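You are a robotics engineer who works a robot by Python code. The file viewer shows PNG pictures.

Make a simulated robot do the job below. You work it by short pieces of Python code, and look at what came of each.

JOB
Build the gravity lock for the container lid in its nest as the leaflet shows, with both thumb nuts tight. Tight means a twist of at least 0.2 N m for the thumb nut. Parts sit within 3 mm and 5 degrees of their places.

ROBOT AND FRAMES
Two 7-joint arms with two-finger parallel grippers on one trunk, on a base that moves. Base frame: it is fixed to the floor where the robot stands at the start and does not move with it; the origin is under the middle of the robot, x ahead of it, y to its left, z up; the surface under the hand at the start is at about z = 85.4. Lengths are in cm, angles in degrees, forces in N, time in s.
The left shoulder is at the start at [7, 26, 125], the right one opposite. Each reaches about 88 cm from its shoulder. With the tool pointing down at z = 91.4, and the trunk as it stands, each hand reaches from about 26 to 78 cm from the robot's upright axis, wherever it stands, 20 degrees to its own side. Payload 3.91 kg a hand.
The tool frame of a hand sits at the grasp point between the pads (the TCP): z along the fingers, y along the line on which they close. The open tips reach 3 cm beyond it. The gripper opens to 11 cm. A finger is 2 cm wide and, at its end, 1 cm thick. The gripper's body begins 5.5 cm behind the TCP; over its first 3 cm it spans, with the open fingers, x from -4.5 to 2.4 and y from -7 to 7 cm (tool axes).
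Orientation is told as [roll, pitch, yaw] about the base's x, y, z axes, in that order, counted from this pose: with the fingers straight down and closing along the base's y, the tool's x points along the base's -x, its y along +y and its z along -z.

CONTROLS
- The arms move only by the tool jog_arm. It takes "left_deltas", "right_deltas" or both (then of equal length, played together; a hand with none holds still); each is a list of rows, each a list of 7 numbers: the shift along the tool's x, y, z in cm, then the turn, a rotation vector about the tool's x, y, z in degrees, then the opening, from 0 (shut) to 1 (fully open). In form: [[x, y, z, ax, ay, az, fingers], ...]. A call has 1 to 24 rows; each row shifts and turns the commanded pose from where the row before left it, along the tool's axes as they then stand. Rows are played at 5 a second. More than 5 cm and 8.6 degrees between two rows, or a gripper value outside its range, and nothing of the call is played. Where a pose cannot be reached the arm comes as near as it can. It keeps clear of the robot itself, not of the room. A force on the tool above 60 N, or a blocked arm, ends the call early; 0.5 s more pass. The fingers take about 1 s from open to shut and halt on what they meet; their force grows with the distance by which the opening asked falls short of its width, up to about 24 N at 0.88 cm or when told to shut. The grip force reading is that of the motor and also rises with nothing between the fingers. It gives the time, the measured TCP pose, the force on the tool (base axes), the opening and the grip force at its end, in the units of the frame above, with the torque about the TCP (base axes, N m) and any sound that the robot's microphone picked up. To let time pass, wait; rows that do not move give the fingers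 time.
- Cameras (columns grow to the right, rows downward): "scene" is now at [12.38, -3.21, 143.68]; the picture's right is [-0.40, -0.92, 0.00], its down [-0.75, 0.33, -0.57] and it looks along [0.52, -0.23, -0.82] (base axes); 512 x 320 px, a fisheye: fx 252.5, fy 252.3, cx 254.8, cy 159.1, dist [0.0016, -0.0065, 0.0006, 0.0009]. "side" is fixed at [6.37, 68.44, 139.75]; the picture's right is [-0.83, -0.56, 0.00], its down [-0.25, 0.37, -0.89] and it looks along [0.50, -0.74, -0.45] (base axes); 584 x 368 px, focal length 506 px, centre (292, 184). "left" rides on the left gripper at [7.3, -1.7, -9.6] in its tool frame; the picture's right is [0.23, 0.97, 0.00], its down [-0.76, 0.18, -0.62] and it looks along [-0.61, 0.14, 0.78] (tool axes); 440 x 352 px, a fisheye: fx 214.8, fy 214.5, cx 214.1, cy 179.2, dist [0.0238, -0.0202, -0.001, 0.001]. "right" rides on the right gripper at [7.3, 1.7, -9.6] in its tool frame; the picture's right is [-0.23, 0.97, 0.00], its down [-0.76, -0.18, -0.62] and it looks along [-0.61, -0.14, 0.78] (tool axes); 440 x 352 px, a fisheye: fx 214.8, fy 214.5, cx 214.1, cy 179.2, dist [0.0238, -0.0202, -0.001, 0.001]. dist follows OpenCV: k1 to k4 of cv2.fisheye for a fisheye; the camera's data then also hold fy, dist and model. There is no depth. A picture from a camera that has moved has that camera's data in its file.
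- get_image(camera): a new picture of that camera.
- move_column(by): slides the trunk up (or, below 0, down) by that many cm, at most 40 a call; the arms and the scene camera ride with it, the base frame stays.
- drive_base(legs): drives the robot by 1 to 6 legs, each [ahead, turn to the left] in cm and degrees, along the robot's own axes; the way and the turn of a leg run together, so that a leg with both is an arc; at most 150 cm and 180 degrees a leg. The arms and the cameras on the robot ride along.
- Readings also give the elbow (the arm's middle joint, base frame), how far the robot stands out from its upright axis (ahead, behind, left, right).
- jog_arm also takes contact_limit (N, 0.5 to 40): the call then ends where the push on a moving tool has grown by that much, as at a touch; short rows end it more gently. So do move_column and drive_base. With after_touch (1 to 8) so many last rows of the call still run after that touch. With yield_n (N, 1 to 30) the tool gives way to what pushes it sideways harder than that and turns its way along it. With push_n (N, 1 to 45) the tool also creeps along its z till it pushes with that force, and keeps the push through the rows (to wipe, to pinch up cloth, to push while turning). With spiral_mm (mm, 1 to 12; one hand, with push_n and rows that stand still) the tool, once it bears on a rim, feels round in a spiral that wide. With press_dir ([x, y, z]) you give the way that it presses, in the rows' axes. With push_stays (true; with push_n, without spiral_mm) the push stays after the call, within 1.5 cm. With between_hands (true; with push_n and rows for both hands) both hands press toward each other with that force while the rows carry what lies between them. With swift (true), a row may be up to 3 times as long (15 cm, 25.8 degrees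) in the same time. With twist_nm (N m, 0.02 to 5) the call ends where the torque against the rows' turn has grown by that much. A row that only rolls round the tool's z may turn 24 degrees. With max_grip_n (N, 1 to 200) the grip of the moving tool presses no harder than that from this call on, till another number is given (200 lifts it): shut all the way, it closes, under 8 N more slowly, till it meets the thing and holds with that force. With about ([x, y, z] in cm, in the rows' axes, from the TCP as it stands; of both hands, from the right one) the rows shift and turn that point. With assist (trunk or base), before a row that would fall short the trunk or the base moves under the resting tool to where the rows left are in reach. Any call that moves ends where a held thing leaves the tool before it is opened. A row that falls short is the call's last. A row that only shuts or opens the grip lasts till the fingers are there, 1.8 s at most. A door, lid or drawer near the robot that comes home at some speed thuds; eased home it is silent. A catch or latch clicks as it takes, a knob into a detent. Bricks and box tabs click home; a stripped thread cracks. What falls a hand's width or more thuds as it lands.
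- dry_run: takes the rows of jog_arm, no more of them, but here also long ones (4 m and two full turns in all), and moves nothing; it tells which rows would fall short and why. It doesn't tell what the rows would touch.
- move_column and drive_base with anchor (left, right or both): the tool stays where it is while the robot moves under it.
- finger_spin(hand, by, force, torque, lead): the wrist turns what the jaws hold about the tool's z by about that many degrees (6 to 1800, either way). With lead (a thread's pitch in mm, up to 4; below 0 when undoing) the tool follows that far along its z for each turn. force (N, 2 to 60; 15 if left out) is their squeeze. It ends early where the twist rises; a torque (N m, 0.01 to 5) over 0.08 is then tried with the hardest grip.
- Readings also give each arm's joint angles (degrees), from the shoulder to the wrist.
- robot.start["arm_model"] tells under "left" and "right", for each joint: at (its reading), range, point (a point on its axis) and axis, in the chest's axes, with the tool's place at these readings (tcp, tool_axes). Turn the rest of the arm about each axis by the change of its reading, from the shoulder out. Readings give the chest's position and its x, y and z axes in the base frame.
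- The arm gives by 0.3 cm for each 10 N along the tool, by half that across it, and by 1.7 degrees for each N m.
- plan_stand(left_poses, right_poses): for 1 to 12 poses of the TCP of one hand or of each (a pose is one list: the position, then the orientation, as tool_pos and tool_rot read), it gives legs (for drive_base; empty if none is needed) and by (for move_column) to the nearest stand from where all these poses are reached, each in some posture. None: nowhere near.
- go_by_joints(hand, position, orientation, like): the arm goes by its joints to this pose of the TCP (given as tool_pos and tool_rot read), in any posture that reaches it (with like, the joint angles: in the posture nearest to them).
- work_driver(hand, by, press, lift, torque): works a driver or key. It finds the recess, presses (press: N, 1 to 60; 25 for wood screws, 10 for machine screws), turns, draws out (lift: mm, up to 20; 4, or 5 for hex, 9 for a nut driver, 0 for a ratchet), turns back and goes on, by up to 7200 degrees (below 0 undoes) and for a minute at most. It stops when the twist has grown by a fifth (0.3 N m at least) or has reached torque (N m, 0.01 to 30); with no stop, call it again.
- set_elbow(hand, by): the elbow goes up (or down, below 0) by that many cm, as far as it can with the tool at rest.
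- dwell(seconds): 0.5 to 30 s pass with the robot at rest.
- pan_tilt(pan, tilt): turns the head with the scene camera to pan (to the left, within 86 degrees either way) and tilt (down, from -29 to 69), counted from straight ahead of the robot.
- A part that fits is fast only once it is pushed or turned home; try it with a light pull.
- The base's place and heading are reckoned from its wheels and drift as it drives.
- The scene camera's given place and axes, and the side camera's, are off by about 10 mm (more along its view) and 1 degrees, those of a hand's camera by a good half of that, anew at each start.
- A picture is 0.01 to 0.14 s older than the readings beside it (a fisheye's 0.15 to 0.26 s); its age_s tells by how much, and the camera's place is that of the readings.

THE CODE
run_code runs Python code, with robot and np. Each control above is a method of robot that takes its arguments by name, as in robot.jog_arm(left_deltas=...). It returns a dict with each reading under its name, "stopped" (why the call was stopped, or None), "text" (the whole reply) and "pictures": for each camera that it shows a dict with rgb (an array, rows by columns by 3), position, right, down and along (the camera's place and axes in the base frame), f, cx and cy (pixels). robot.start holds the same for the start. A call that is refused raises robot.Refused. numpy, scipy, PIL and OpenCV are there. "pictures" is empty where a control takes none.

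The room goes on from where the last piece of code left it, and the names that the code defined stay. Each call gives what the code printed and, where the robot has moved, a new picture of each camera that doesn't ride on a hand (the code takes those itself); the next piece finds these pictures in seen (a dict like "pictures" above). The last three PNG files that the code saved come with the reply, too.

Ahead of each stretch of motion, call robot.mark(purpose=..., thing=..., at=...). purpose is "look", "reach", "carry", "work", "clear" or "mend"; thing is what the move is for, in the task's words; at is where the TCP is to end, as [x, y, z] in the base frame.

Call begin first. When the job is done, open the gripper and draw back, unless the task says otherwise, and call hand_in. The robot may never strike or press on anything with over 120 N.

Request:
begin()

```text
The code runs in /workdir/runs/start0.
t: 0.0
left_tool_pos: [43.41, 41.44, 116.5]
left_tool_rot: [0.0, 0.0, 0.0]
left_force: [0.9, -0.4, 1.3]
left_ft_torque: [0.0, -0.01, -0.01]
left_grip_width: 11.01
left_grasp_force: 0.1
left_joint angles: [-31.2, 129.9, 39.4, 115.8, -75.0, 30.1, 143.6]
left_elbow: [22.43, 53.88, 145.6]
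right_tool_pos: [41.38, -34.71, 112.13]
right_tool_rot: [0.0, 0.0, -0.1]
right_force: [0.2, 0.6, 0.4]
right_ft_torque: [-0.01, 0.01, 0.01]
right_grip_width: 11.02
right_grasp_force: 0.1
right_joint angles: [-31.0, 139.7, 30.6, 128.1, -54.4, 24.5, 162.8]
right_elbow: [24.58, -49.47, 149.37]
trunk travel left (down, up): [-76.0, 18.0]
robot x, y, heading: [-0.33, 0.32, 0.1]
stands out: [48.8, 28.4, 62.1, 57.3]
chest position: [-0.04, -0.04, 124.93]
chest axes: [[1.0, 0.0, -0.0001], [0.0, 1.0, 0.0], [0.0001, 0.0, 1.0]]
head pan, tilt: [-23.5, 55.4]
at 0 s; pictures: scene, side
```

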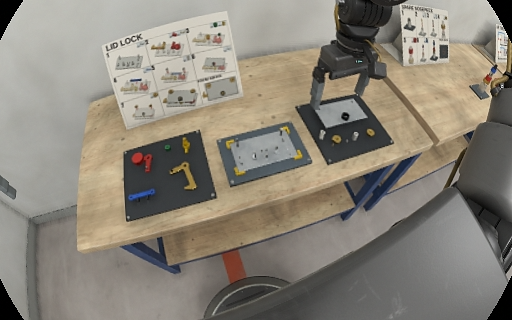

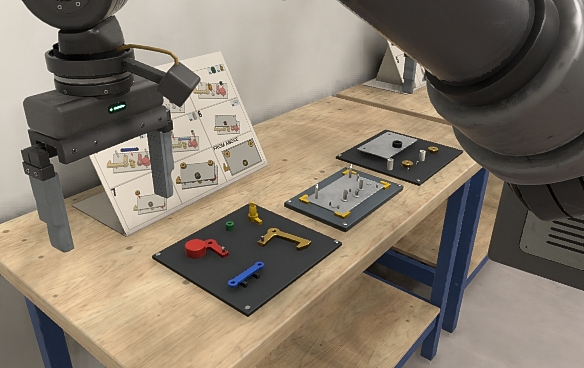

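```python
from PIL import Image
import cv2
print(robot.start.keys())
print(robot.start['arm_model'])
def pic(cam):
    r=robot.get_image(camera=cam)
    return r['pictures'][cam]
def save(p,name,box=None,s=3):
    a=p['rgb'] if isinstance(p,dict) else p
    im=Image.fromarray(a)
    if box: im=im.crop(box)
    im=im.resize((int(im.width*s),int(im.height*s)),Image.LANCZOS)
    im.save(name)
P0={c:pic(c) for c in ['scene','side','left','right']}
for c in P0: print(c,{k:v for k,v in P0[c].items() if k!='rgb'})
save(P0['scene'],'a.png',(90,0,260,140),7)
save(P0['left'],'b.png')
save(P0['right'],'c.png')
```

```text
dict_keys(['stopped', 'text', 't', 'left_tool_pos', 'left_tool_rot', 'left_force', 'left_ft_torque', 'left_grip_width', 'left_grasp_force', 'left_joint angles', 'left_elbow', 'right_tool_pos', 'right_tool_rot', 'right_force', 'right_ft_torque', 'right_grip_width', 'right_grasp_force', 'right_joint angles', 'right_elbow', 'trunk travel left (down, up)', 'robot x, y, heading', 'stands out', 'chest position', 'chest axes', 'head pan, tilt', 'pictures', 'arm_model'])
{'left': {'at': [-31.2, 129.87, 39.44, 115.77, -75.05, 30.07, 143.57], 'range': [[-66.0, 170.0], [-23.0, 147.0], [-147.0, 147.0], [2.0, 144.0], [-84.0, 84.0], [-115.0, 115.0], [-172.0, 172.0]], 'point': [[6.98, 18.78, 0.01], [6.98, 26.01, 0.01], [10.75, 34.72, 6.24], [22.38, 53.79, 20.82], [40.27, 39.13, 17.2], [43.4, 41.44, 10.49], [43.4, 41.44, 4.99]], 'axis': [[0.0, -1.0, 0.0], [0.8555, 0.0, -0.5178], [-0.332, -0.7674, -0.5485], [0.2365, 0.4951, -0.836], [-0.696, -0.5141, -0.5014], [-0.594, 0.8044, -0.0002], [-0.0004, -0.0001, 1.0]], 'slides': [False, False, False, False, False, False, False], 'tcp': [43.41, 41.44, -8.51], 'tool_axes': [[-1.0, -0.0002, -0.0004], [-0.0002, 1.0, 0.0001], [0.0004, 0.0001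, -1.0]]}, 'right': {'at': [-31.02, 139.67, 30.58, 128.11, -54.38, 24.46, 162.78], 'range': [[-66.0, 170.0], [-23.0, 147.0], [-147.0, 147.0], [2.0, 144.0], [-84.0, 84.0], [-115.0, 115.0], [-172.0, 172.0]], 'point': [[6.98, -18.78, 0.01], [6.98, -26.02, 0.01], [11.44, -33.37, 7.42], [24.66, -49.31, 24.23], [38.3, -33.79, 13.21], [41.37, -34.75, 6.15], [41.37, -34.75, 0.65]], 'axis': [[0.0, -1.0, 0.0], [-0.857, 0.0, 0.5153], [0.3928, -0.6473, 0.6533], [-0.1488, 0.6563, 0.7397], [0.8691, -0.27, 0.4144], [0.2967, 0.955, -0.0002], [0.0003, -0.0003, -1.0]], 'slides': [False, False, False, False, False, False, False], 'tcp': [41.37, -34.76, -12.85], 'tool_axes': [[-1.0, 0.0007, -0.0003], [0.0007, 1.0, -0.0003], [0.0003, -0.0003, -1.0]]}}
scene {'position': array([ 12.38,  -3.21, 143.68]), 'right': array([-3.994e-01, -9.168e-01,  1.000e-04]), 'down': array([-0.7544,  0.3286, -0.5683]), 'along': array([ 0.521 , -0.227 , -0.8228]), 'f': 252.5, 'cx': 254.8, 'cy': 159.1, 'fy': 252.3, 'dist': array([ 0.0016, -0.0065,  0.0006,  0.0009]), 'model': 'fisheye', 'age_s': 0.219}
side {'position': array([  6.37,  68.44, 139.75]), 'right': array([-0.8295, -0.5586,  0.    ]), 'down': array([-0.2512,  0.373 , -0.8932]), 'along': array([ 0.4989, -0.7408, -0.4497]), 'f': 505.5, 'cx': 292.0, 'cy': 184.0, 'age_s': 0.045}
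left {'position': array([ 36.06,  39.63, 125.88]), 'right': array([-0.2275,  0.9738,  0.0013]), 'down': array([0.7615, 0.1772, 0.6235]), 'along': array([ 0.607 ,  0.1428, -0.7818]), 'f': 214.8, 'cx': 214.1, 'cy': 179.2, 'fy': 214.5, 'dist': array([ 0.0238, -0.0202, -0.001 ,  0.001 ]), 'model': 'fisheye', 'age_s': 0.213}
right {'position': array([ 34.18, -33.  , 121.64]), 'right': array([ 2.270e-01,  9.739e-01, -9.000e-04]), 'down': array([ 0.7612, -0.1769,  0.624 ]), 'along': array([ 0.6075, -0.1424, -0.7814]), 'f': 214.8, 'cx': 214.1, 'cy': 179.2, 'fy': 214.5, 'dist': array([ 0.0238, -0.0202, -0.001 ,  0.001 ]), 'model': 'fisheye', 'age_s': 0.214}
at 0 s; pictures: a.png, b.png, c.png
```

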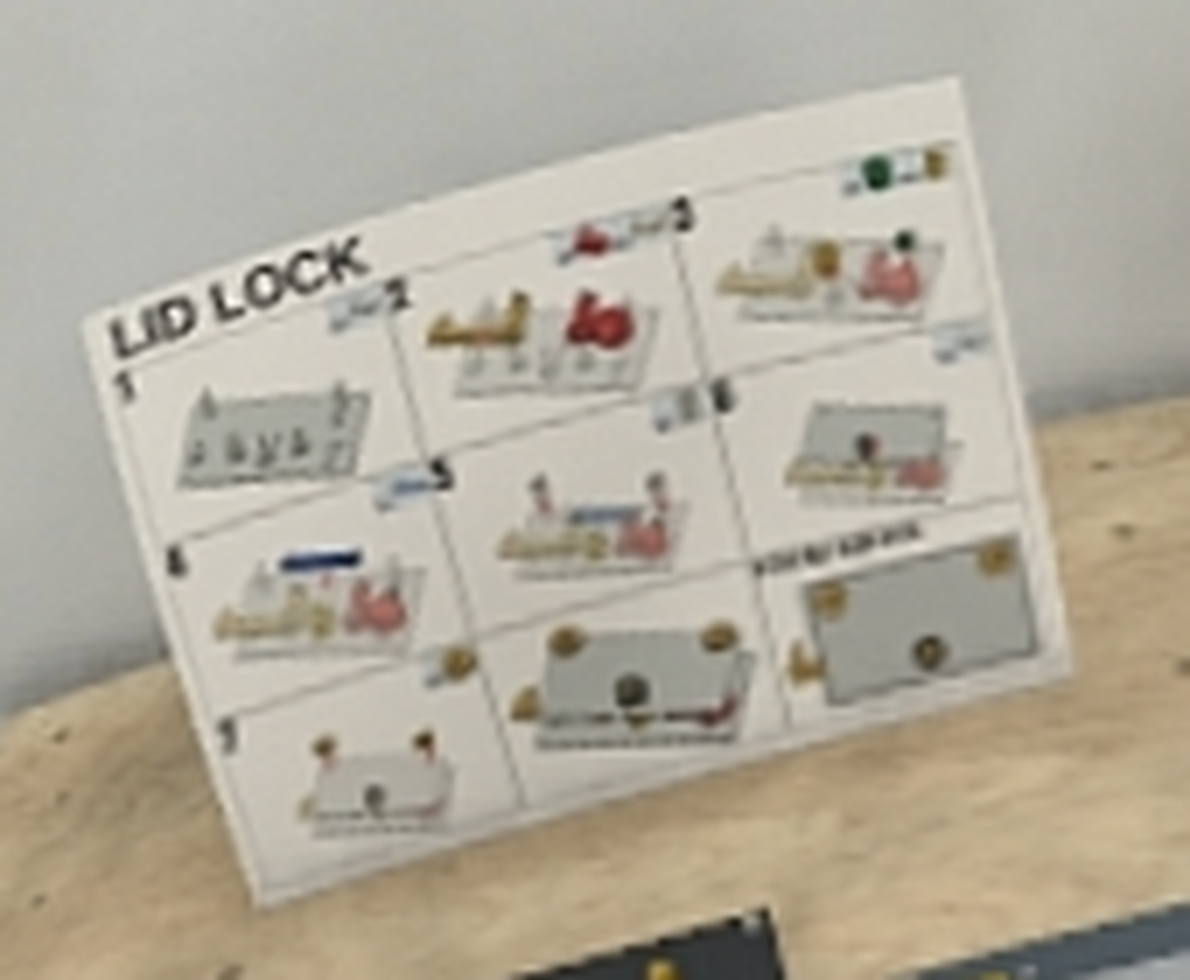

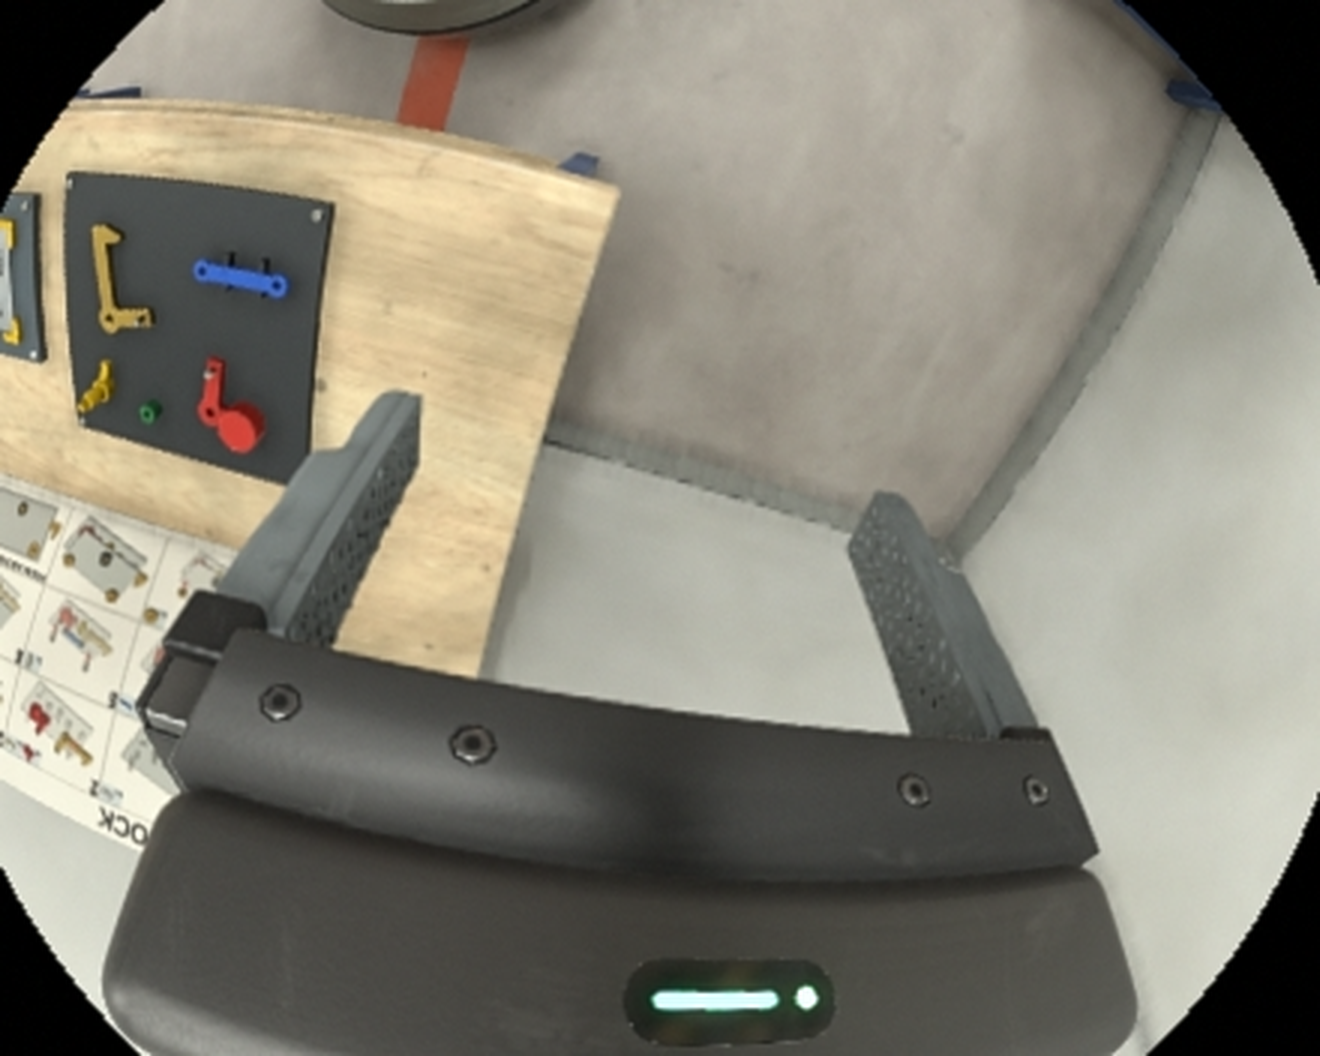

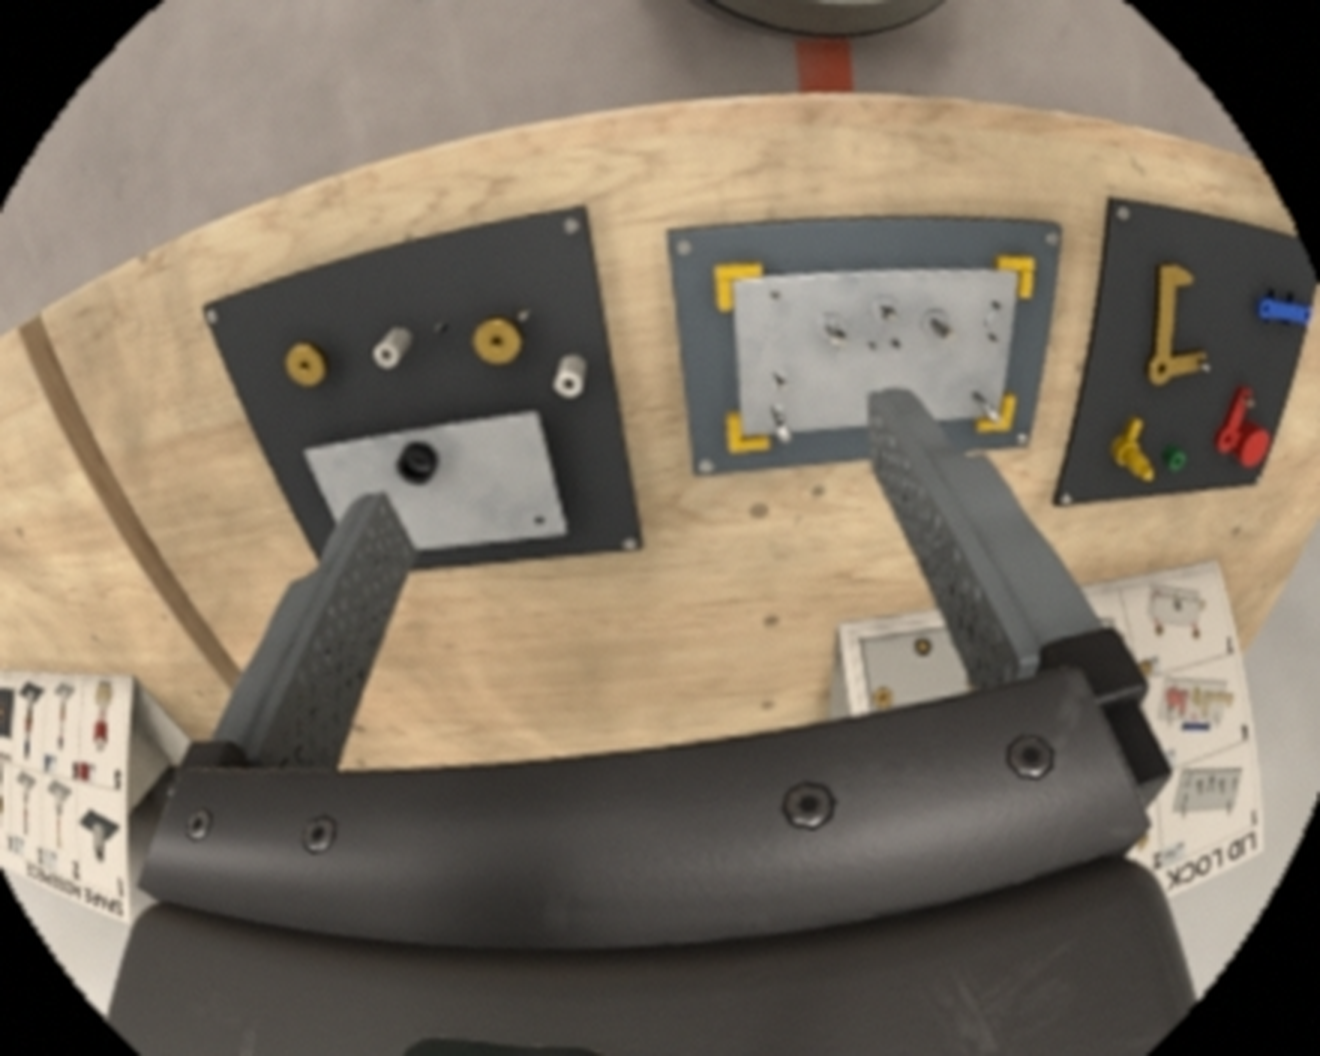

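```python
from scipy.spatial.transform import Rotation as Rot
from scipy.optimize import least_squares
def ray(p,u,v):
    x=(u-p['cx'])/p['f']; y=(v-p['cy'])/p.get('fy',p['f'])
    if p.get('model')=='fisheye':
        td=np.hypot(x,y); k=p['dist']; t=td
        for i in range(20):
            f=t*(1+k[0]*t**2+k[1]*t**4+k[2]*t**6+k[3]*t**8)-td
            t-=f/(1+3*k[0]*t**2+5*k[1]*t**4+7*k[2]*t**6+9*k[3]*t**8)
        s=np.sin(t)/max(td,1e-9); d=np.array([x*s,y*s,np.cos(t)])
    else:
        d=np.array([x,y,1.]); d/=np.linalg.norm(d)
    return d[0]*p['right']+d[1]*p['down']+d[2]*p['along']
def proj(p,X):
    X=np.asarray(X,float); D=X-p['position']
    x=D@p['right'];y=D@p['down'];z=D@p['along']
    if p.get('model')=='fisheye':
        r=np.hypot(x,y); t=np.arctan2(r,z);k=p['dist']
        td=t*(1+k[0]*t**2+k[1]*t**4+k[2]*t**6+k[3]*t**8)
        s=td/np.maximum(r,1e-9)
    else: s=1/z
    return np.stack([p['cx']+p['f']*x*s,p['cy']+p.get('fy',p['f'])*y*s],-1)
def onz(p,u,v,z):
    d=ray(p,u,v); return p['position']+d*(z-p['position'][2])/d[2]
def tri(obs):
    A=np.zeros((3,3));b=np.zeros(3)
    for p,u,v in obs:
        d=ray(p,u,v);M=np.eye(3)-np.outer(d,d);A+=M;b+=M@p['position']
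    X=np.linalg.solve(A,b)
    return X,[np.round(proj(p,X)-[u,v],1) for p,u,v in obs]
np.set_printoptions(precision=2,suppress=True,linewidth=150)
S,D,L,R=[P0[c] for c in ['scene','side','left','right']]
print('leaflet BL',tri([(S,127,129.5),(D,126,235)]))
print('leaflet BR',tri([(S,243,96),(D,272,167)]))
print('leaflet TR',tri([(S,227,11),(D,220,52)]))
print(onz(S,127,129.5,85.4),onz(S,243,96,85.4))
for uv in [(123,152),(199,129),(217,197),(125,222),(217,139),(291,121),(313,163),(231,187),(295,106),(331,165),(394,143)]:
    print(uv,onz(S,*uv,86))
save(D,'a.png',(140,180,360,330),6)
save(D,'b.png',(270,120,470,240),7)
save(S,'c.png',(110,85,400,230),5)
```

```text
leaflet BL (array([80.31, 16.23, 84.76]), [array([-1.5, -3.1]), array([3.9, 4.8])])
leaflet BR (array([ 76.1 , -26.31,  85.19]), [array([-0.4, -0.8]), array([0.8, 0.9])])
leaflet TR (array([ 92.45, -27.7 , 111.6 ]), [array([-0.7, -2.2]), array([1.5, 3.1])])
[77.78 15.56 85.4 ] [ 75.42 -26.19  85.4 ]
(123, 152) [67.84 17.59 86.  ]
(199, 129) [66.2  -7.81 86.  ]
(217, 197) [41.98 -5.59 86.  ]
(125, 222) [44.11 20.02 86.  ]
(217, 139) [ 60.04 -11.74  86.  ]
(291, 121) [ 57.73 -35.41  86.  ]
(313, 163) [ 41.19 -33.51  86.  ]
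(231, 187) [43.29 -9.94 86.  ]
(295, 106) [ 63.32 -40.05  86.  ]
(331, 165) [ 38.48 -38.    86.  ]
(394, 143) [ 36.62 -63.31  86.  ]
at 0 s; pictures: a.png, b.png, c.png
```

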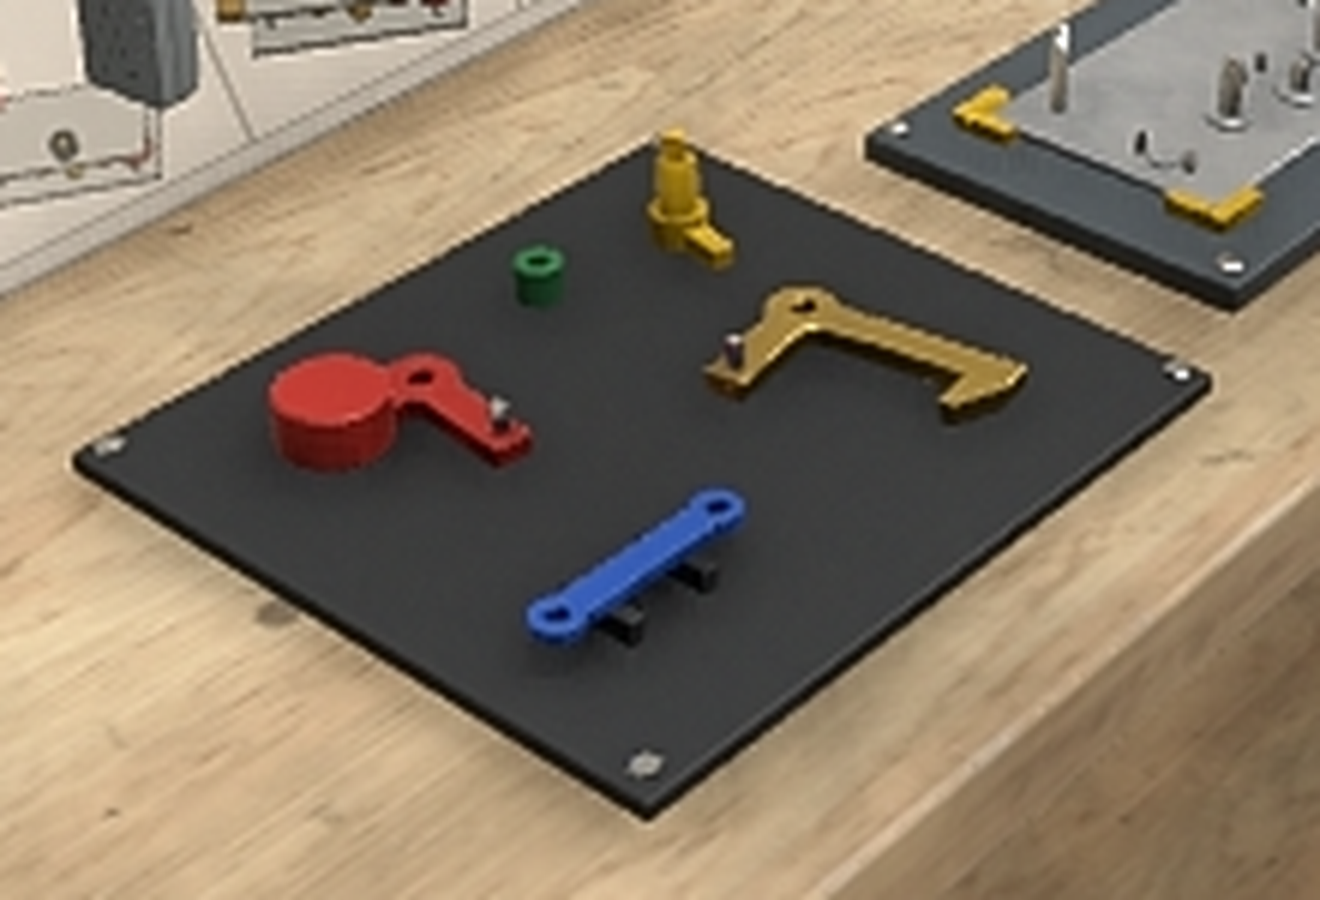

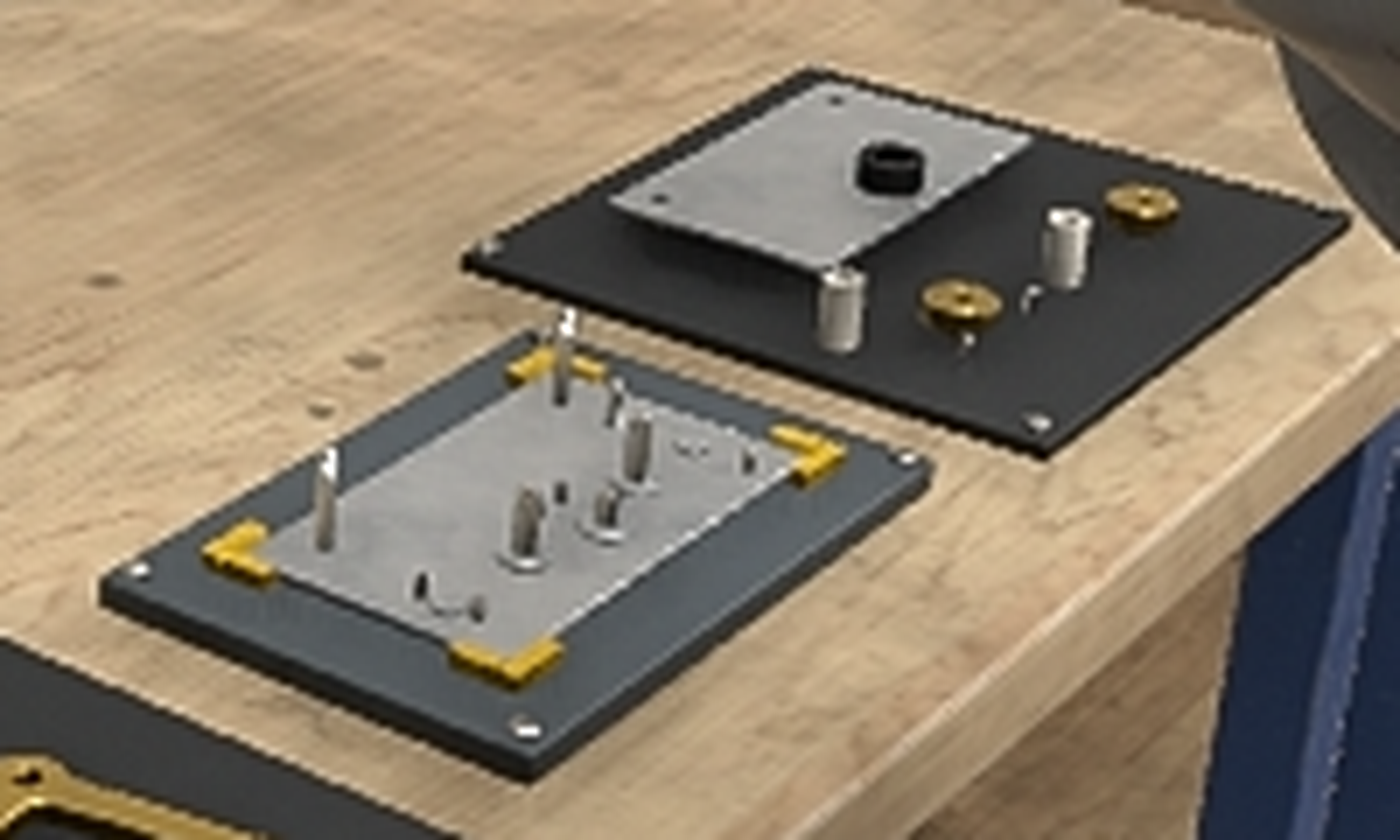

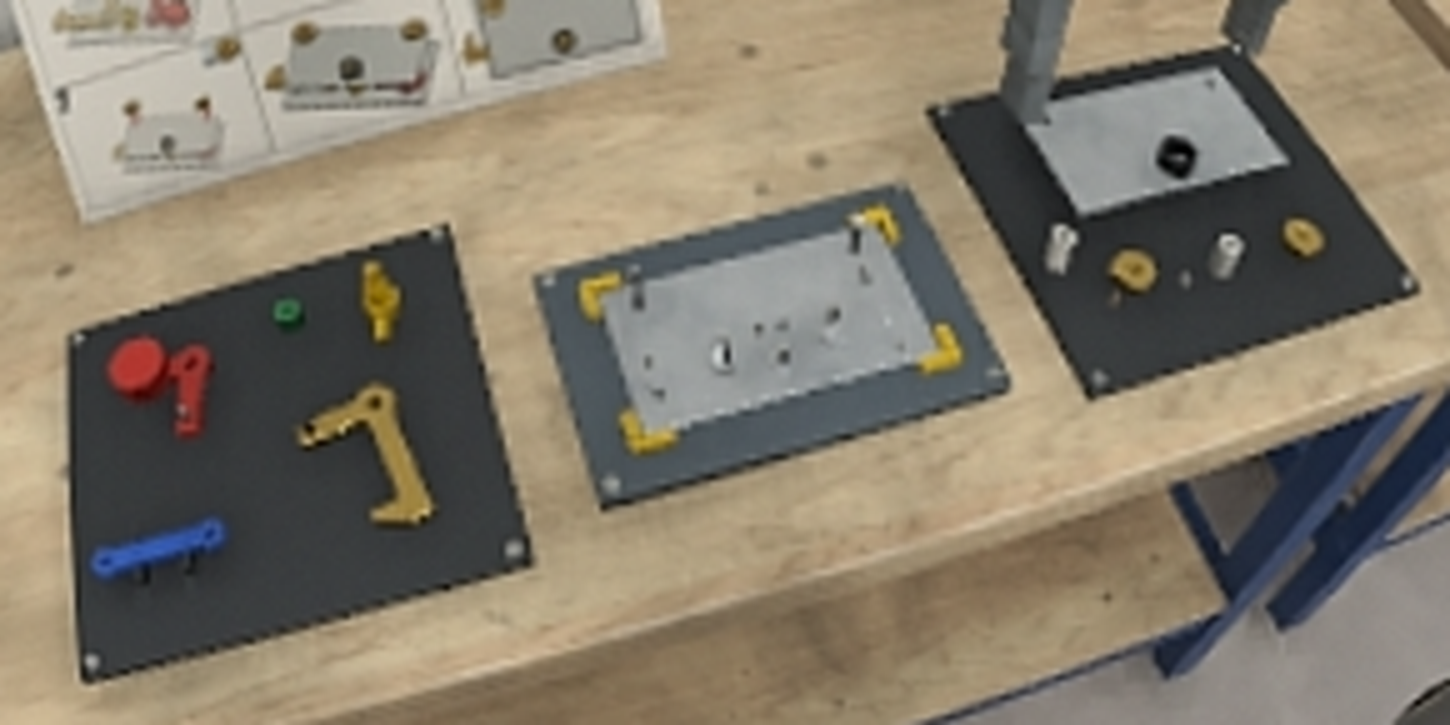

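```python
AM=robot.start['arm_model']
R0=np.diag([-1.,1,-1])
def Rof(rpy): return Rot.from_euler('xyz',rpy,degrees=True).as_matrix()@R0
def rpyof(Rm): return Rot.from_matrix(Rm@R0.T).as_euler('xyz',degrees=True)
def fk(h,q,pts=False):
    m=AM[h];Rm=np.eye(3);t=np.zeros(3);PP=[]
    for i in range(7):
        a=np.array(m['axis'][i]);a=a/np.linalg.norm(a);p=np.array(m['point'][i])
        PP.append(Rm@p+t+[0,0,125])
        Ri=Rot.from_rotvec(a*np.radians(q[i]-m['at'][i])).as_matrix()
        t=Rm@(p-Ri@p)+t;Rm=Rm@Ri
    out=Rm@np.array(m['tcp'])+t+[0,0,125],Rm@np.array(m['tool_axes']).T
    return (*out,np.array(PP)) if pts else out
def ik(h,pos,Rm,q0):
    rg=np.array(AM[h]['range']);q0=np.clip(np.array(q0,float),rg[:,0]+.1,rg[:,1]-.1)
    def f(q):
        p,Rr=fk(h,q)
        return np.r_[p-pos,30*Rot.from_matrix(Rr@Rm.T).as_rotvec(),0.002*(q-q0)]
    s=least_squares(f,q0,bounds=(rg[:,0],rg[:,1]))
    return s.x,np.linalg.norm(s.fun[:6])
CMD={h:[np.array(robot.start[h+'_tool_pos'],float),Rof(robot.start[h+'_tool_rot']),1.0] for h in ['left','right']}
last=robot.start
def mkrows(h,poses):
    p,Rm,g=CMD[h];rows=[]
    for (p1,R1,g1) in poses:
        d=Rm.T@(np.array(p1)-p);rv=Rot.from_matrix(Rm.T@R1).as_rotvec(degrees=True)
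        rows.append([*map(float,d),*map(float,rv),float(np.clip(g1,0,1))]);p,Rm=np.array(p1),R1
    return rows
def line(h,pos,Rm,g=None,n=None,start=None):
    p0,Ra,g0=start or CMD[h];g=g0 if g is None else g
    rv=Rot.from_matrix(Ra.T@Rm).as_rotvec()
    if n is None: n=int(max(np.ceil(np.linalg.norm(np.array(pos)-p0)/3.5),np.ceil(np.degrees(np.linalg.norm(rv))/7.5),1))
    return [(p0+(np.array(pos)-p0)*k/n,Ra@Rot.from_rotvec(rv*k/n).as_matrix(),g0+(g-g0)*k/n) for k in range(1,n+1)]
CAMT={}
for h,p in [('left',L),('right',R)]:
    t,Rm,_=CMD[h]
    CAMT[h]=(Rm.T@(p['position']-t),Rm.T@np.stack([p['right'],p['down'],p['along']],1))
    print(CAMT[h])
def vcam(h,pos,Rm):
    c,Rc=CAMT[h];M=Rm@Rc
    return dict(P0[h],position=np.array(pos)+Rm@c,right=M[:,0],down=M[:,1],along=M[:,2])
LC=np.array([[78,15.6,85.4],[75.6,-26.2,85.4],[91,-27.2,111.5],[93.4,14.7,111.5]])
for cam,rpy in [((64,2,110),(0,-40,-20)),((64,2,110),(0,-45,-30)),((65,0,110),(-10,-40,-20)),((65,-5,110),(0,-40,-20)),((65,-5,110),(-20,-40,-10))]:
    Rm=Rof(rpy);pos=np.array(cam)-Rm@CAMT['left'][0]
    print(pos,rpy,ik('left',pos,Rm,last['left_joint angles']))
    print(proj(vcam('left',pos,Rm),LC).round().tolist())
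    print(robot.dry_run(left_deltas=mkrows('left',line('left',pos,Rm)))['text'])
```

```text
(array([ 7.35, -1.81, -9.38]), array([[ 0.23, -0.76, -0.61],
       [ 0.97,  0.18,  0.14],
       [-0.  , -0.62,  0.78]]))
(array([ 7.2 ,  1.7 , -9.51]), array([[-0.23, -0.76, -0.61],
       [ 0.97, -0.18, -0.14],
       [ 0.  , -0.62,  0.78]]))
[ 75.58  -0.29 107.54] (0, -40, -20) (array([-66.  , 147.  ,  60.67, 102.8 , -28.8 , -12.39, 134.48]), np.float64(19.034358140701706))
[[373.0, 21.0], [71.0, 23.0], [73.0, 207.0], [338.0, 249.0]]
left hand would fall short: row 8, 9, 10, 11, 12, 13, 14, 15, 16 (row 8: joint 1, 2 at its end (1 is at the shoulder); short by 1.7 cm and 1.0 degrees; another posture of the arm reaches the last pose; with assist the robot looks for a place from which the rows are in reach)
[ 75.15  -2.35 108.56] (0, -45, -30) (array([-66.  , 147.  ,  60.17, 103.32, -22.86, -11.42, 126.24]), np.float64(18.457269473988298))
[[402.0, 1.0], [99.0, 20.0], [114.0, 197.0], [377.0, 239.0]]
left hand would fall short: row 8, 9, 10, 11, 12, 13, 14, 15, 16 (row 8: joint 1, 2 at its end (1 is at the shoulder); short by 0.5 cm and 0.0 degrees; another posture of the arm reaches the last pose; with assist the robot looks for a place from which the rows are in reach)
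[ 76.11  -3.88 107.41] (-10, -40, -20) (array([-66.  , 147.  ,  59.74, 102.25, -22.51,  -6.8 , 134.5 ]), np.float64(20.542978005470665))
[[425.0, 41.0], [118.0, 14.0], [102.0, 202.0], [373.0, 275.0]]
left hand would fall short: row 9, 10, 11, 12, 13, 14, 15, 16, 17 (row 9: joint 1, 2 at its end (1 is at the shoulder); short by 3.5 cm and 3.0 degrees; another posture of the arm reaches the last pose; with assist the robot looks for a place from which the rows are in reach)
[ 76.58  -7.29 107.54] (0, -40, -20) (array([-66.  , 147.  ,  62.27, 104.8 , -27.1 , -12.89, 135.09]), np.float64(24.728671182788748))
[[417.0, 33.0], [101.0, 5.0], [98.0, 214.0], [382.0, 250.0]]
left hand would fall short: row 8, 9, 10, 11, 12, 13, 14, 15, 16, 17, 18 (row 8: joint 1, 2 at its end (1 is at the shoulder); short by 2.6 cm and 2.0 degrees; another posture of the arm reaches the last pose; with assist the robot looks for a place from which the rows are in reach)
[ 76.25  -8.52 107.5 ] (-20, -40, -10) (array([-66.  , 147.  ,  60.16, 103.89, -19.12,  -7.12, 142.31]), np.float64(23.451446098966482))
[[463.0, 90.0], [163.0, -7.0], [114.0, 192.0], [379.0, 300.0]]
left hand would fall short: row 9, 10, 11, 12, 13, 14, 15, 16, 17, 18 (row 9: joint 1, 2 at its end (1 is at the shoulder); short by 3.3 cm and 2.0 degrees; another posture of the arm reaches the last pose; with assist the robot looks for a place from which the rows are in reach)
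at 0 s; pictures: scene, side
```

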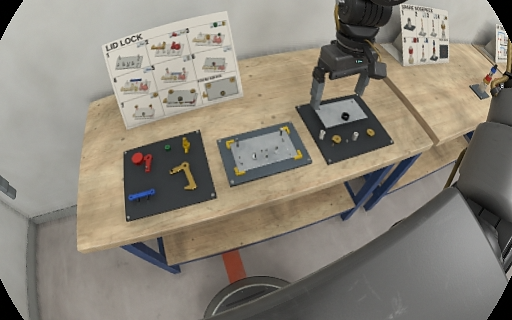

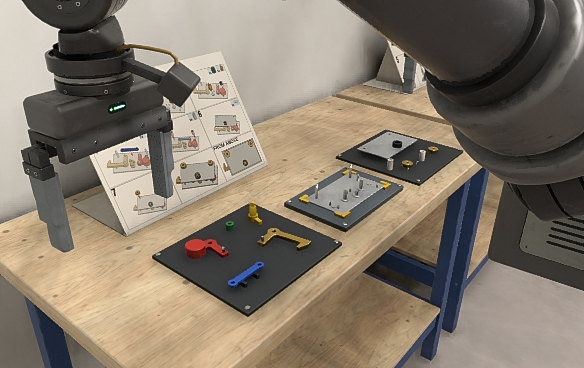

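```python
rng=np.random.default_rng(0)
def ikc(h,pos,Rm,q0,w=0.3):
    rg=np.array(AM[h]['range']);mid=rg.mean(1);half=(rg[:,1]-rg[:,0])/2
    def f(q):
        p,Rr=fk(h,q)
        return np.r_[p-pos,30*Rot.from_matrix(Rr@Rm.T).as_rotvec(),w*((q-mid)/half)**3]
    s=least_squares(f,np.clip(q0,rg[:,0]+.1,rg[:,1]-.1),bounds=(rg[:,0],rg[:,1]),max_nfev=60)
    return s.x,np.linalg.norm(s.fun[:6])
def allik(h,pos,Rm,n=10):
    rg=np.array(AM[h]['range']);out=[]
    for i in range(n):
        q,e=ikc(h,np.array(pos,float),Rm,rng.uniform(rg[:,0],rg[:,1]))
        if e<0.3 and not any(np.abs(q-o).max()<25 for o in out): out.append(q)
    return out
for h,pos,rpy in [('left',(75,-3,108),(0,-40,-20)),('left',(55,6,92),(0,0,-90)),('left',(50,-22,92),(0,0,-90)),('left',(50,-22,92),(0,0,90)),('right',(50,-22,92),(0,0,90)),('right',(50,-52,92),(0,0,90)),('right',(55,6,92),(0,0,90))]:
    print(h,pos,rpy)
    for q in allik(h,pos,Rof(rpy)): print('  ',q.round(),fk(h,q,True)[2][3].round())
```

```text
left (75, -3, 108) (0, -40, -20)
   [ 89.  -2. -76.  50. -62. -28. 110.] [ 45.  22. 125.]
left (55, 6, 92) (0, 0, -90)
   [  97.    3. -118.   82.  -63.   11.   79.] [ 45.  25. 128.]
left (50, -22, 92) (0, 0, -90)
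left (50, -22, 92) (0, 0, 90)
right (50, -22, 92) (0, 0, 90)
   [  99.   28. -120.  105.  -64.    1.   76.] [ 42. -41. 129.]
right (50, -52, 92) (0, 0, 90)
   [  98.   60. -118.   86.  -69.    6.   26.] [ 28. -57. 127.]
   [100.   5. 122.  88.  58.  11.  87.] [ 44. -32. 130.]
   [-63. 133.  18.  91. -39.  18.  40.] [ 32. -53. 135.]
right (55, 6, 92) (0, 0, 90)
   [  95.  -16. -118.   60.  -66.   18.   79.] [ 43. -13. 126.]
at 0 s; pictures: none, as the robot has not moved
```

```python
from scipy.optimize import minimize
def best_margin(h,pos,Rm,q0,turn=0,dz=0,fw=0):
    Rz=Rot.from_euler('z',-turn,degrees=True).as_matrix()
    pos=Rz@(np.array(pos,float))-[fw,0,dz];Rm=Rz@Rm
    rg=np.array(AM[h]['range'])
    def eq(x):
        p,Rr=fk(h,x[:7]*50);return np.r_[(p-pos)/30,Rot.from_matrix(Rr@Rm.T).as_rotvec()]
    s=minimize(lambda x:-x[7],np.r_[np.array(q0)/50,0],constraints=[{'type':'eq','fun':eq},{'type':'ineq','fun':lambda x:np.r_[x[:7]-rg[:,0]/50-x[7],rg[:,1]/50-x[:7]-x[7]]}],method='SLSQP',options={'maxiter':60})
    return (s.x*50).round(),np.linalg.norm(eq(s.x)).round(3)
qn=[97,3,-118,82,-63,11,79]
for turn in [0,-12,-22]:
    print('turn',turn)
    for h,pos,yaw in [('left',(50,-26,91),-90),('left',(62,12,90),-90),('right',(62,12,90),90),('right',(48,15,90),90),('right',(50,-22,91),90),('right',(45,-58,90),90),('right',(55,-53,90),90)]:
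        print(' ',h,pos,best_margin(h,pos,Rof((0,0,yaw)),qn,turn))
print(robot.plan_stand(left_poses=[[50,-26,91,0,0,-90],[62,12,90,0,0,-90]],right_poses=[[45,-58,90,0,0,90],[55,-15,92,0,0,90]])['text'])
print(robot.plan_stand(right_poses=[[45,-58,90,0,0,90],[55,-15,92,0,0,90],[62,12,90,0,0,90],[48,15,90,0,0,90]])['text'])
```

```text
turn 0
  left (50, -26, 91) (array([ 7.80e+01, -5.00e+01, -1.89e+02,  1.00e+01, -1.00e+00,  7.20e+01,  1.39e+02, -1.18e+15]), np.float64(0.002))
  left (62, 12, 90) (array([  94.,    4., -124.,   64.,  -61.,   18.,   63.,   23.]), np.float64(0.0))
  right (62, 12, 90) (array([  83.,  -35., -178.,   17.,  -14.,   67.,  112.,  -31.]), np.float64(0.0))
  right (48, 15, 90) (array([ 81., -27., -95.,  46., -83.,  -5.,  73.,  -4.]), np.float64(0.0))
  right (50, -22, 91) (array([ 100.,   27., -123.,  105.,  -60.,    1.,   76.,   24.]), np.float64(0.0))
  right (45, -58, 90) (array([ 102.,   68., -127.,   87.,  -64.,    6.,   19.,   20.]), np.float64(0.0))
  right (55, -53, 90) (array([  96.,   50., -125.,   70.,  -62.,   14.,   21.,   22.]), np.float64(0.0))
turn -12
  left (50, -26, 91) (array([  95.,  -35., -143.,   42.,  -48.,   42.,  103.,  -12.]), np.float64(0.0))
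  left (62, 12, 90) (array([  97.,   24., -123.,   83.,  -60.,   10.,   72.,   24.]), np.float64(0.0))
  right (62, 12, 90) (array([ 7.90e+01, -4.70e+01, -1.87e+02,  1.00e+01,  0.00e+00,  7.50e+01,  1.24e+02, -1.13e+11]), np.float64(0.24))
  right (48, 15, 90) (array([  95.,  -49., -144.,   41.,  -46.,   42.,   94.,  -26.]), np.float64(0.0))
  right (50, -22, 91) (array([  99.,   10., -122.,   91.,  -59.,    8.,   69.,   25.]), np.float64(0.0))
  right (45, -58, 90) (array([  97.,   47., -125.,   75.,  -62.,   12.,   18.,   22.]), np.float64(0.0))
  right (55, -53, 90) (array([  92.,   27., -126.,   50.,  -63.,   23.,   16.,   21.]), np.float64(0.0))
turn -22
  left (50, -26, 91) (array([  88.,  -15., -107.,   51.,  -76.,    9.,   89.,    8.]), np.float64(0.0))
  left (62, 12, 90) (array([  98.,   40., -124.,   95.,  -61.,    4.,   76.,   23.]), np.float64(0.0))
  right (62, 12, 90) (array([ 7.90e+01, -5.90e+01, -1.87e+02,  1.20e+01, -3.00e+00,  7.70e+01,  1.21e+02, -1.95e+14]), np.float64(0.444))
  right (48, 15, 90) (array([  90.,  -61., -176.,   30.,   -7.,   60.,  123.,  -38.]), np.float64(0.0))
  right (50, -22, 91) (array([  95.,   -3., -117.,   76.,  -64.,   11.,   58.,   20.]), np.float64(0.0))
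  right (45, -58, 90) (array([  94.,   28., -125.,   60.,  -62.,   19.,   14.,   22.]), np.float64(0.0))
  right (55, -53, 90) (array([  87.,    2., -149.,   22.,  -54.,   50.,   17.,   -2.]), np.float64(0.0))
legs: [[0.0, -63.4], [16.77, 0.0], [0.0, 63.4]]
by: 0.0
legs: [[0.0, 45.0], [10.61, 0.0], [0.0, -30.0]]
by: 0.0
at 0 s; pictures: scene, side
```

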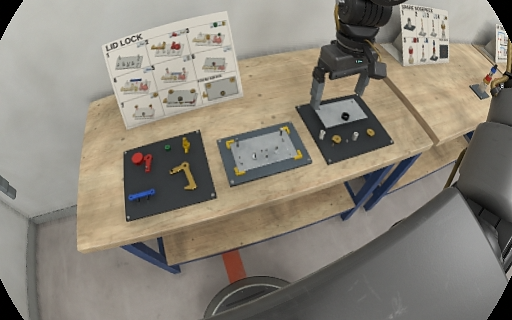

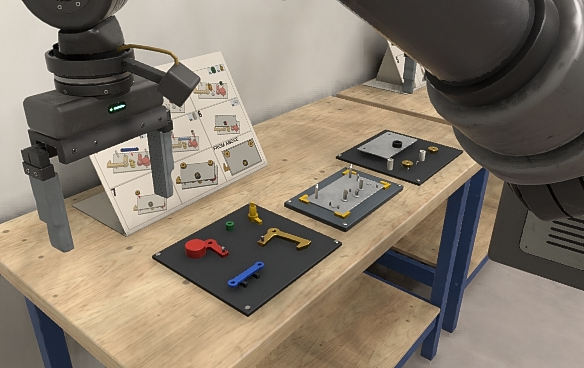

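```python
import time
for turn,fw in [(-20,7),(-23,7),(-23,10),(-26,8)]:
    print('turn',turn,fw)
    for h,pos,yaw in [('left',(51,-27,91),-90),('left',(55,-29,91),-90),('left',(48,15,90),-90),('right',(56,-16,91),90),('right',(55,-53,90),90)]:
        print(' ',h,pos,best_margin(h,pos,Rof((0,0,yaw)),qn,turn,0,fw))
print('edge',onz(S,78,249,85.4),onz(S,250,211,85.4),onz(S,430,143,85.4))
print('base front',onz(S,235,279,25),onz(S,235,279,10), onz(L,140,11,25),onz(R,275,12,25))
for z in [15,25,35]: print('shelf',onz(S,167,264,z),onz(S,350,208,z), onz(D,440,310,z))
```

```text
turn -20 7
  left (51, -27, 91) (array([  89.,  -14., -106.,   67.,  -75.,    5.,  102.,    9.]), np.float64(0.0))
  left (55, -29, 91) (array([  85.,  -19., -101.,   45.,  -80.,    3.,   85.,    4.]), np.float64(0.0))
  left (48, 15, 90) (array([ 106.,   40., -142.,  139.,  -51.,  -21.,  106.,    5.]), np.float64(0.0))
  right (56, -16, 91) (array([  92.,   -9., -111.,   74.,  -70.,    7.,   64.,   14.]), np.float64(0.0))
  right (55, -53, 90) (array([  95.,   25., -124.,   66.,  -61.,   16.,   25.,   23.]), np.float64(0.0))
turn -23 7
  left (51, -27, 91) (array([  91.,  -10., -110.,   74.,  -71.,    7.,  108.,   13.]), np.float64(0.0))
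  left (55, -29, 91) (array([  89.,  -13., -108.,   57.,  -74.,    9.,   95.,   10.]), np.float64(0.0))
  left (48, 15, 90) (array([ 107.,   45., -144.,  141.,  -52.,  -23.,  106.,    3.]), np.float64(0.0))
  right (56, -16, 91) (array([  89.,  -13., -107.,   67.,  -74.,    6.,   58.,   10.]), np.float64(0.0))
  right (55, -53, 90) (array([  94.,   19., -125.,   61.,  -62.,   19.,   23.,   22.]), np.float64(0.0))
turn -23 10
  left (51, -27, 91) (array([  92.,   -9., -110.,   82.,  -70.,    5.,  115.,   14.]), np.float64(0.0))
  left (55, -29, 91) (array([  91.,  -11., -109.,   69.,  -72.,    7.,  104.,   12.]), np.float64(0.0))
  left (48, 15, 90) (array([ 107.,   43., -149.,  146.,  -49.,  -29.,  109.,   -2.]), np.float64(0.0))
  right (56, -16, 91) (array([  90.,  -12., -107.,   76.,  -73.,    4.,   66.,   11.]), np.float64(0.0))
  right (55, -53, 90) (array([  96.,   23., -124.,   73.,  -61.,   14.,   29.,   23.]), np.float64(0.0))
turn -26 8
  left (51, -27, 91) (array([  94.,   -6., -113.,   83.,  -67.,    7.,  115.,   17.]), np.float64(0.0))
  left (55, -29, 91) (array([  92.,   -8., -113.,   70.,  -69.,   10.,  105.,   15.]), np.float64(0.0))
  left (48, 15, 90) (array([  71.,  -19., -219.,  149., -106., -123.,  256.,  -84.]), np.float64(0.0))
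  right (56, -16, 91) (array([  86.,  -18., -102.,   62.,  -79.,    2.,   54.,    5.]), np.float64(0.0))
  right (55, -53, 90) (array([  94.,   14., -125.,   59.,  -62.,   20.,   23.,   22.]), np.float64(0.0))
edge [41.21 36.75 85.4 ] [ 35.37 -11.92  85.4 ] [ 30.76 -79.27  85.4 ]
base front [30.03 -1.03 25.  ] [32.26 -0.76 10.  ] [30.17  5.17 25.  ] [28.62 -5.91 25.  ]
shelf [51.13 29.87 15.  ] [ 40.45 -75.37  15.  ] [ 42.26 -82.11  15.  ]
shelf [48.11 27.3  25.  ] [ 38.27 -69.76  25.  ] [ 39.38 -70.04  25.  ]
shelf [45.1  24.73 35.  ] [ 36.09 -64.16  35.  ] [ 36.51 -57.97  35.  ]
at 0 s; pictures: none, as the robot has not moved
```

```python
robot.mark(purpose="reach",thing="lock parts on the left tray",at=[57.8,16.2,116.5])
last=robot.drive_base(legs=[[0,-28]])
print(last['text'])
last=robot.pan_tilt(pan=8,tilt=55)
print(last['text'])
V=[]  # all hand camera views
def shot(h,n=4,tag=''):
    rs=[robot.get_image(camera=h) for i in range(n)]
    p=dict(rs[-1]['pictures'][h])
    p['img']=np.mean([r['pictures'][h]['rgb'].astype(np.float32) for r in rs],0)
    p['rgb']=p['img'].round().astype(np.uint8)
    p['h']=h;p['tag']=tag;p['rd']={k:v for k,v in rs[-1].items() if k!='pictures'}
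    p['dif']=float(np.abs(rs[0]['pictures'][h]['rgb'].astype(float)-rs[-1]['pictures'][h]['rgb']).mean())
    V.append(p);return p
p=shot('left');print(p['rd'],p['dif'],p['position'])
save(p,'a.png')
```

```text
t: 2.2
left_tool_pos: [57.8, 16.14, 116.46]
left_tool_rot: [0.0, 0.1, -27.8]
left_force: [0.1, 0.0, 0.6]
left_ft_torque: [-0.02, 0.01, 0.02]
left_grip_width: 11.01
left_grasp_force: 0.1
left_joint angles: [-31.1, 129.9, 39.4, 115.8, -75.0, 30.1, 143.6]
left_elbow: [44.79, 37.15, 145.81]
right_tool_pos: [20.37, -50.12, 112.07]
right_tool_rot: [0.0, -0.1, -28.0]
right_force: [0.2, -0.1, 0.2]
right_ft_torque: [-0.01, 0.0, 0.0]
right_grip_width: 11.02
right_grasp_force: 0.1
right_joint angles: [-31.0, 139.7, 30.6, 128.1, -54.4, 24.5, 162.8]
right_elbow: [-1.17, -55.29, 149.58]
trunk travel left (down, up): [-76.0, 18.0]
robot x, y, heading: [-0.24, 0.39, -27.8]
stands out: [48.8, 28.4, 62.0, 57.3]
chest position: [-0.01, 0.01, 124.97]
chest axes: [[0.8834, -0.4686, -0.0001], [0.4686, 0.8834, 0.0005], [-0.0001, -0.0005, 1.0]]
head pan, tilt: [-23.5, 55.4]
t: 3.6
left_tool_pos: [57.75, 16.15, 116.41]
left_tool_rot: [0.0, 0.1, -27.8]
left_force: [-0.5, -0.7, -0.6]
left_ft_torque: [-0.01, -0.01, 0.01]
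left_grip_width: 11.01
left_grasp_force: 0.1
left_joint angles: [-31.1, 129.9, 39.4, 115.8, -75.0, 30.1, 143.6]
left_elbow: [44.79, 37.15, 145.81]
right_tool_pos: [20.41, -49.97, 112.03]
right_tool_rot: [0.0, -0.1, -28.0]
right_force: [0.0, -0.7, 1.1]
right_ft_torque: [0.02, -0.02, -0.06]
right_grip_width: 11.02
right_grasp_force: 0.0
right_joint angles: [-31.0, 139.7, 30.6, 128.1, -54.4, 24.5, 162.8]
right_elbow: [-1.17, -55.29, 149.58]
trunk travel left (down, up): [-76.0, 18.0]
robot x, y, heading: [-0.24, 0.39, -27.8]
stands out: [48.8, 28.4, 62.1, 57.3]
chest position: [-0.09, 0.04, 125.06]
chest axes: [[0.8835, -0.4684, -0.0001], [0.4684, 0.8835, -0.0001], [0.0002, 0.0, 1.0]]
head pan, tilt: [8.1, 55.0]
{'stopped': None, 'text': 'taken', 'taken': ''} 6.966046831955923 [ 50.49  18.09 125.94]
at 4 s; pictures: scene, side, a.png
```

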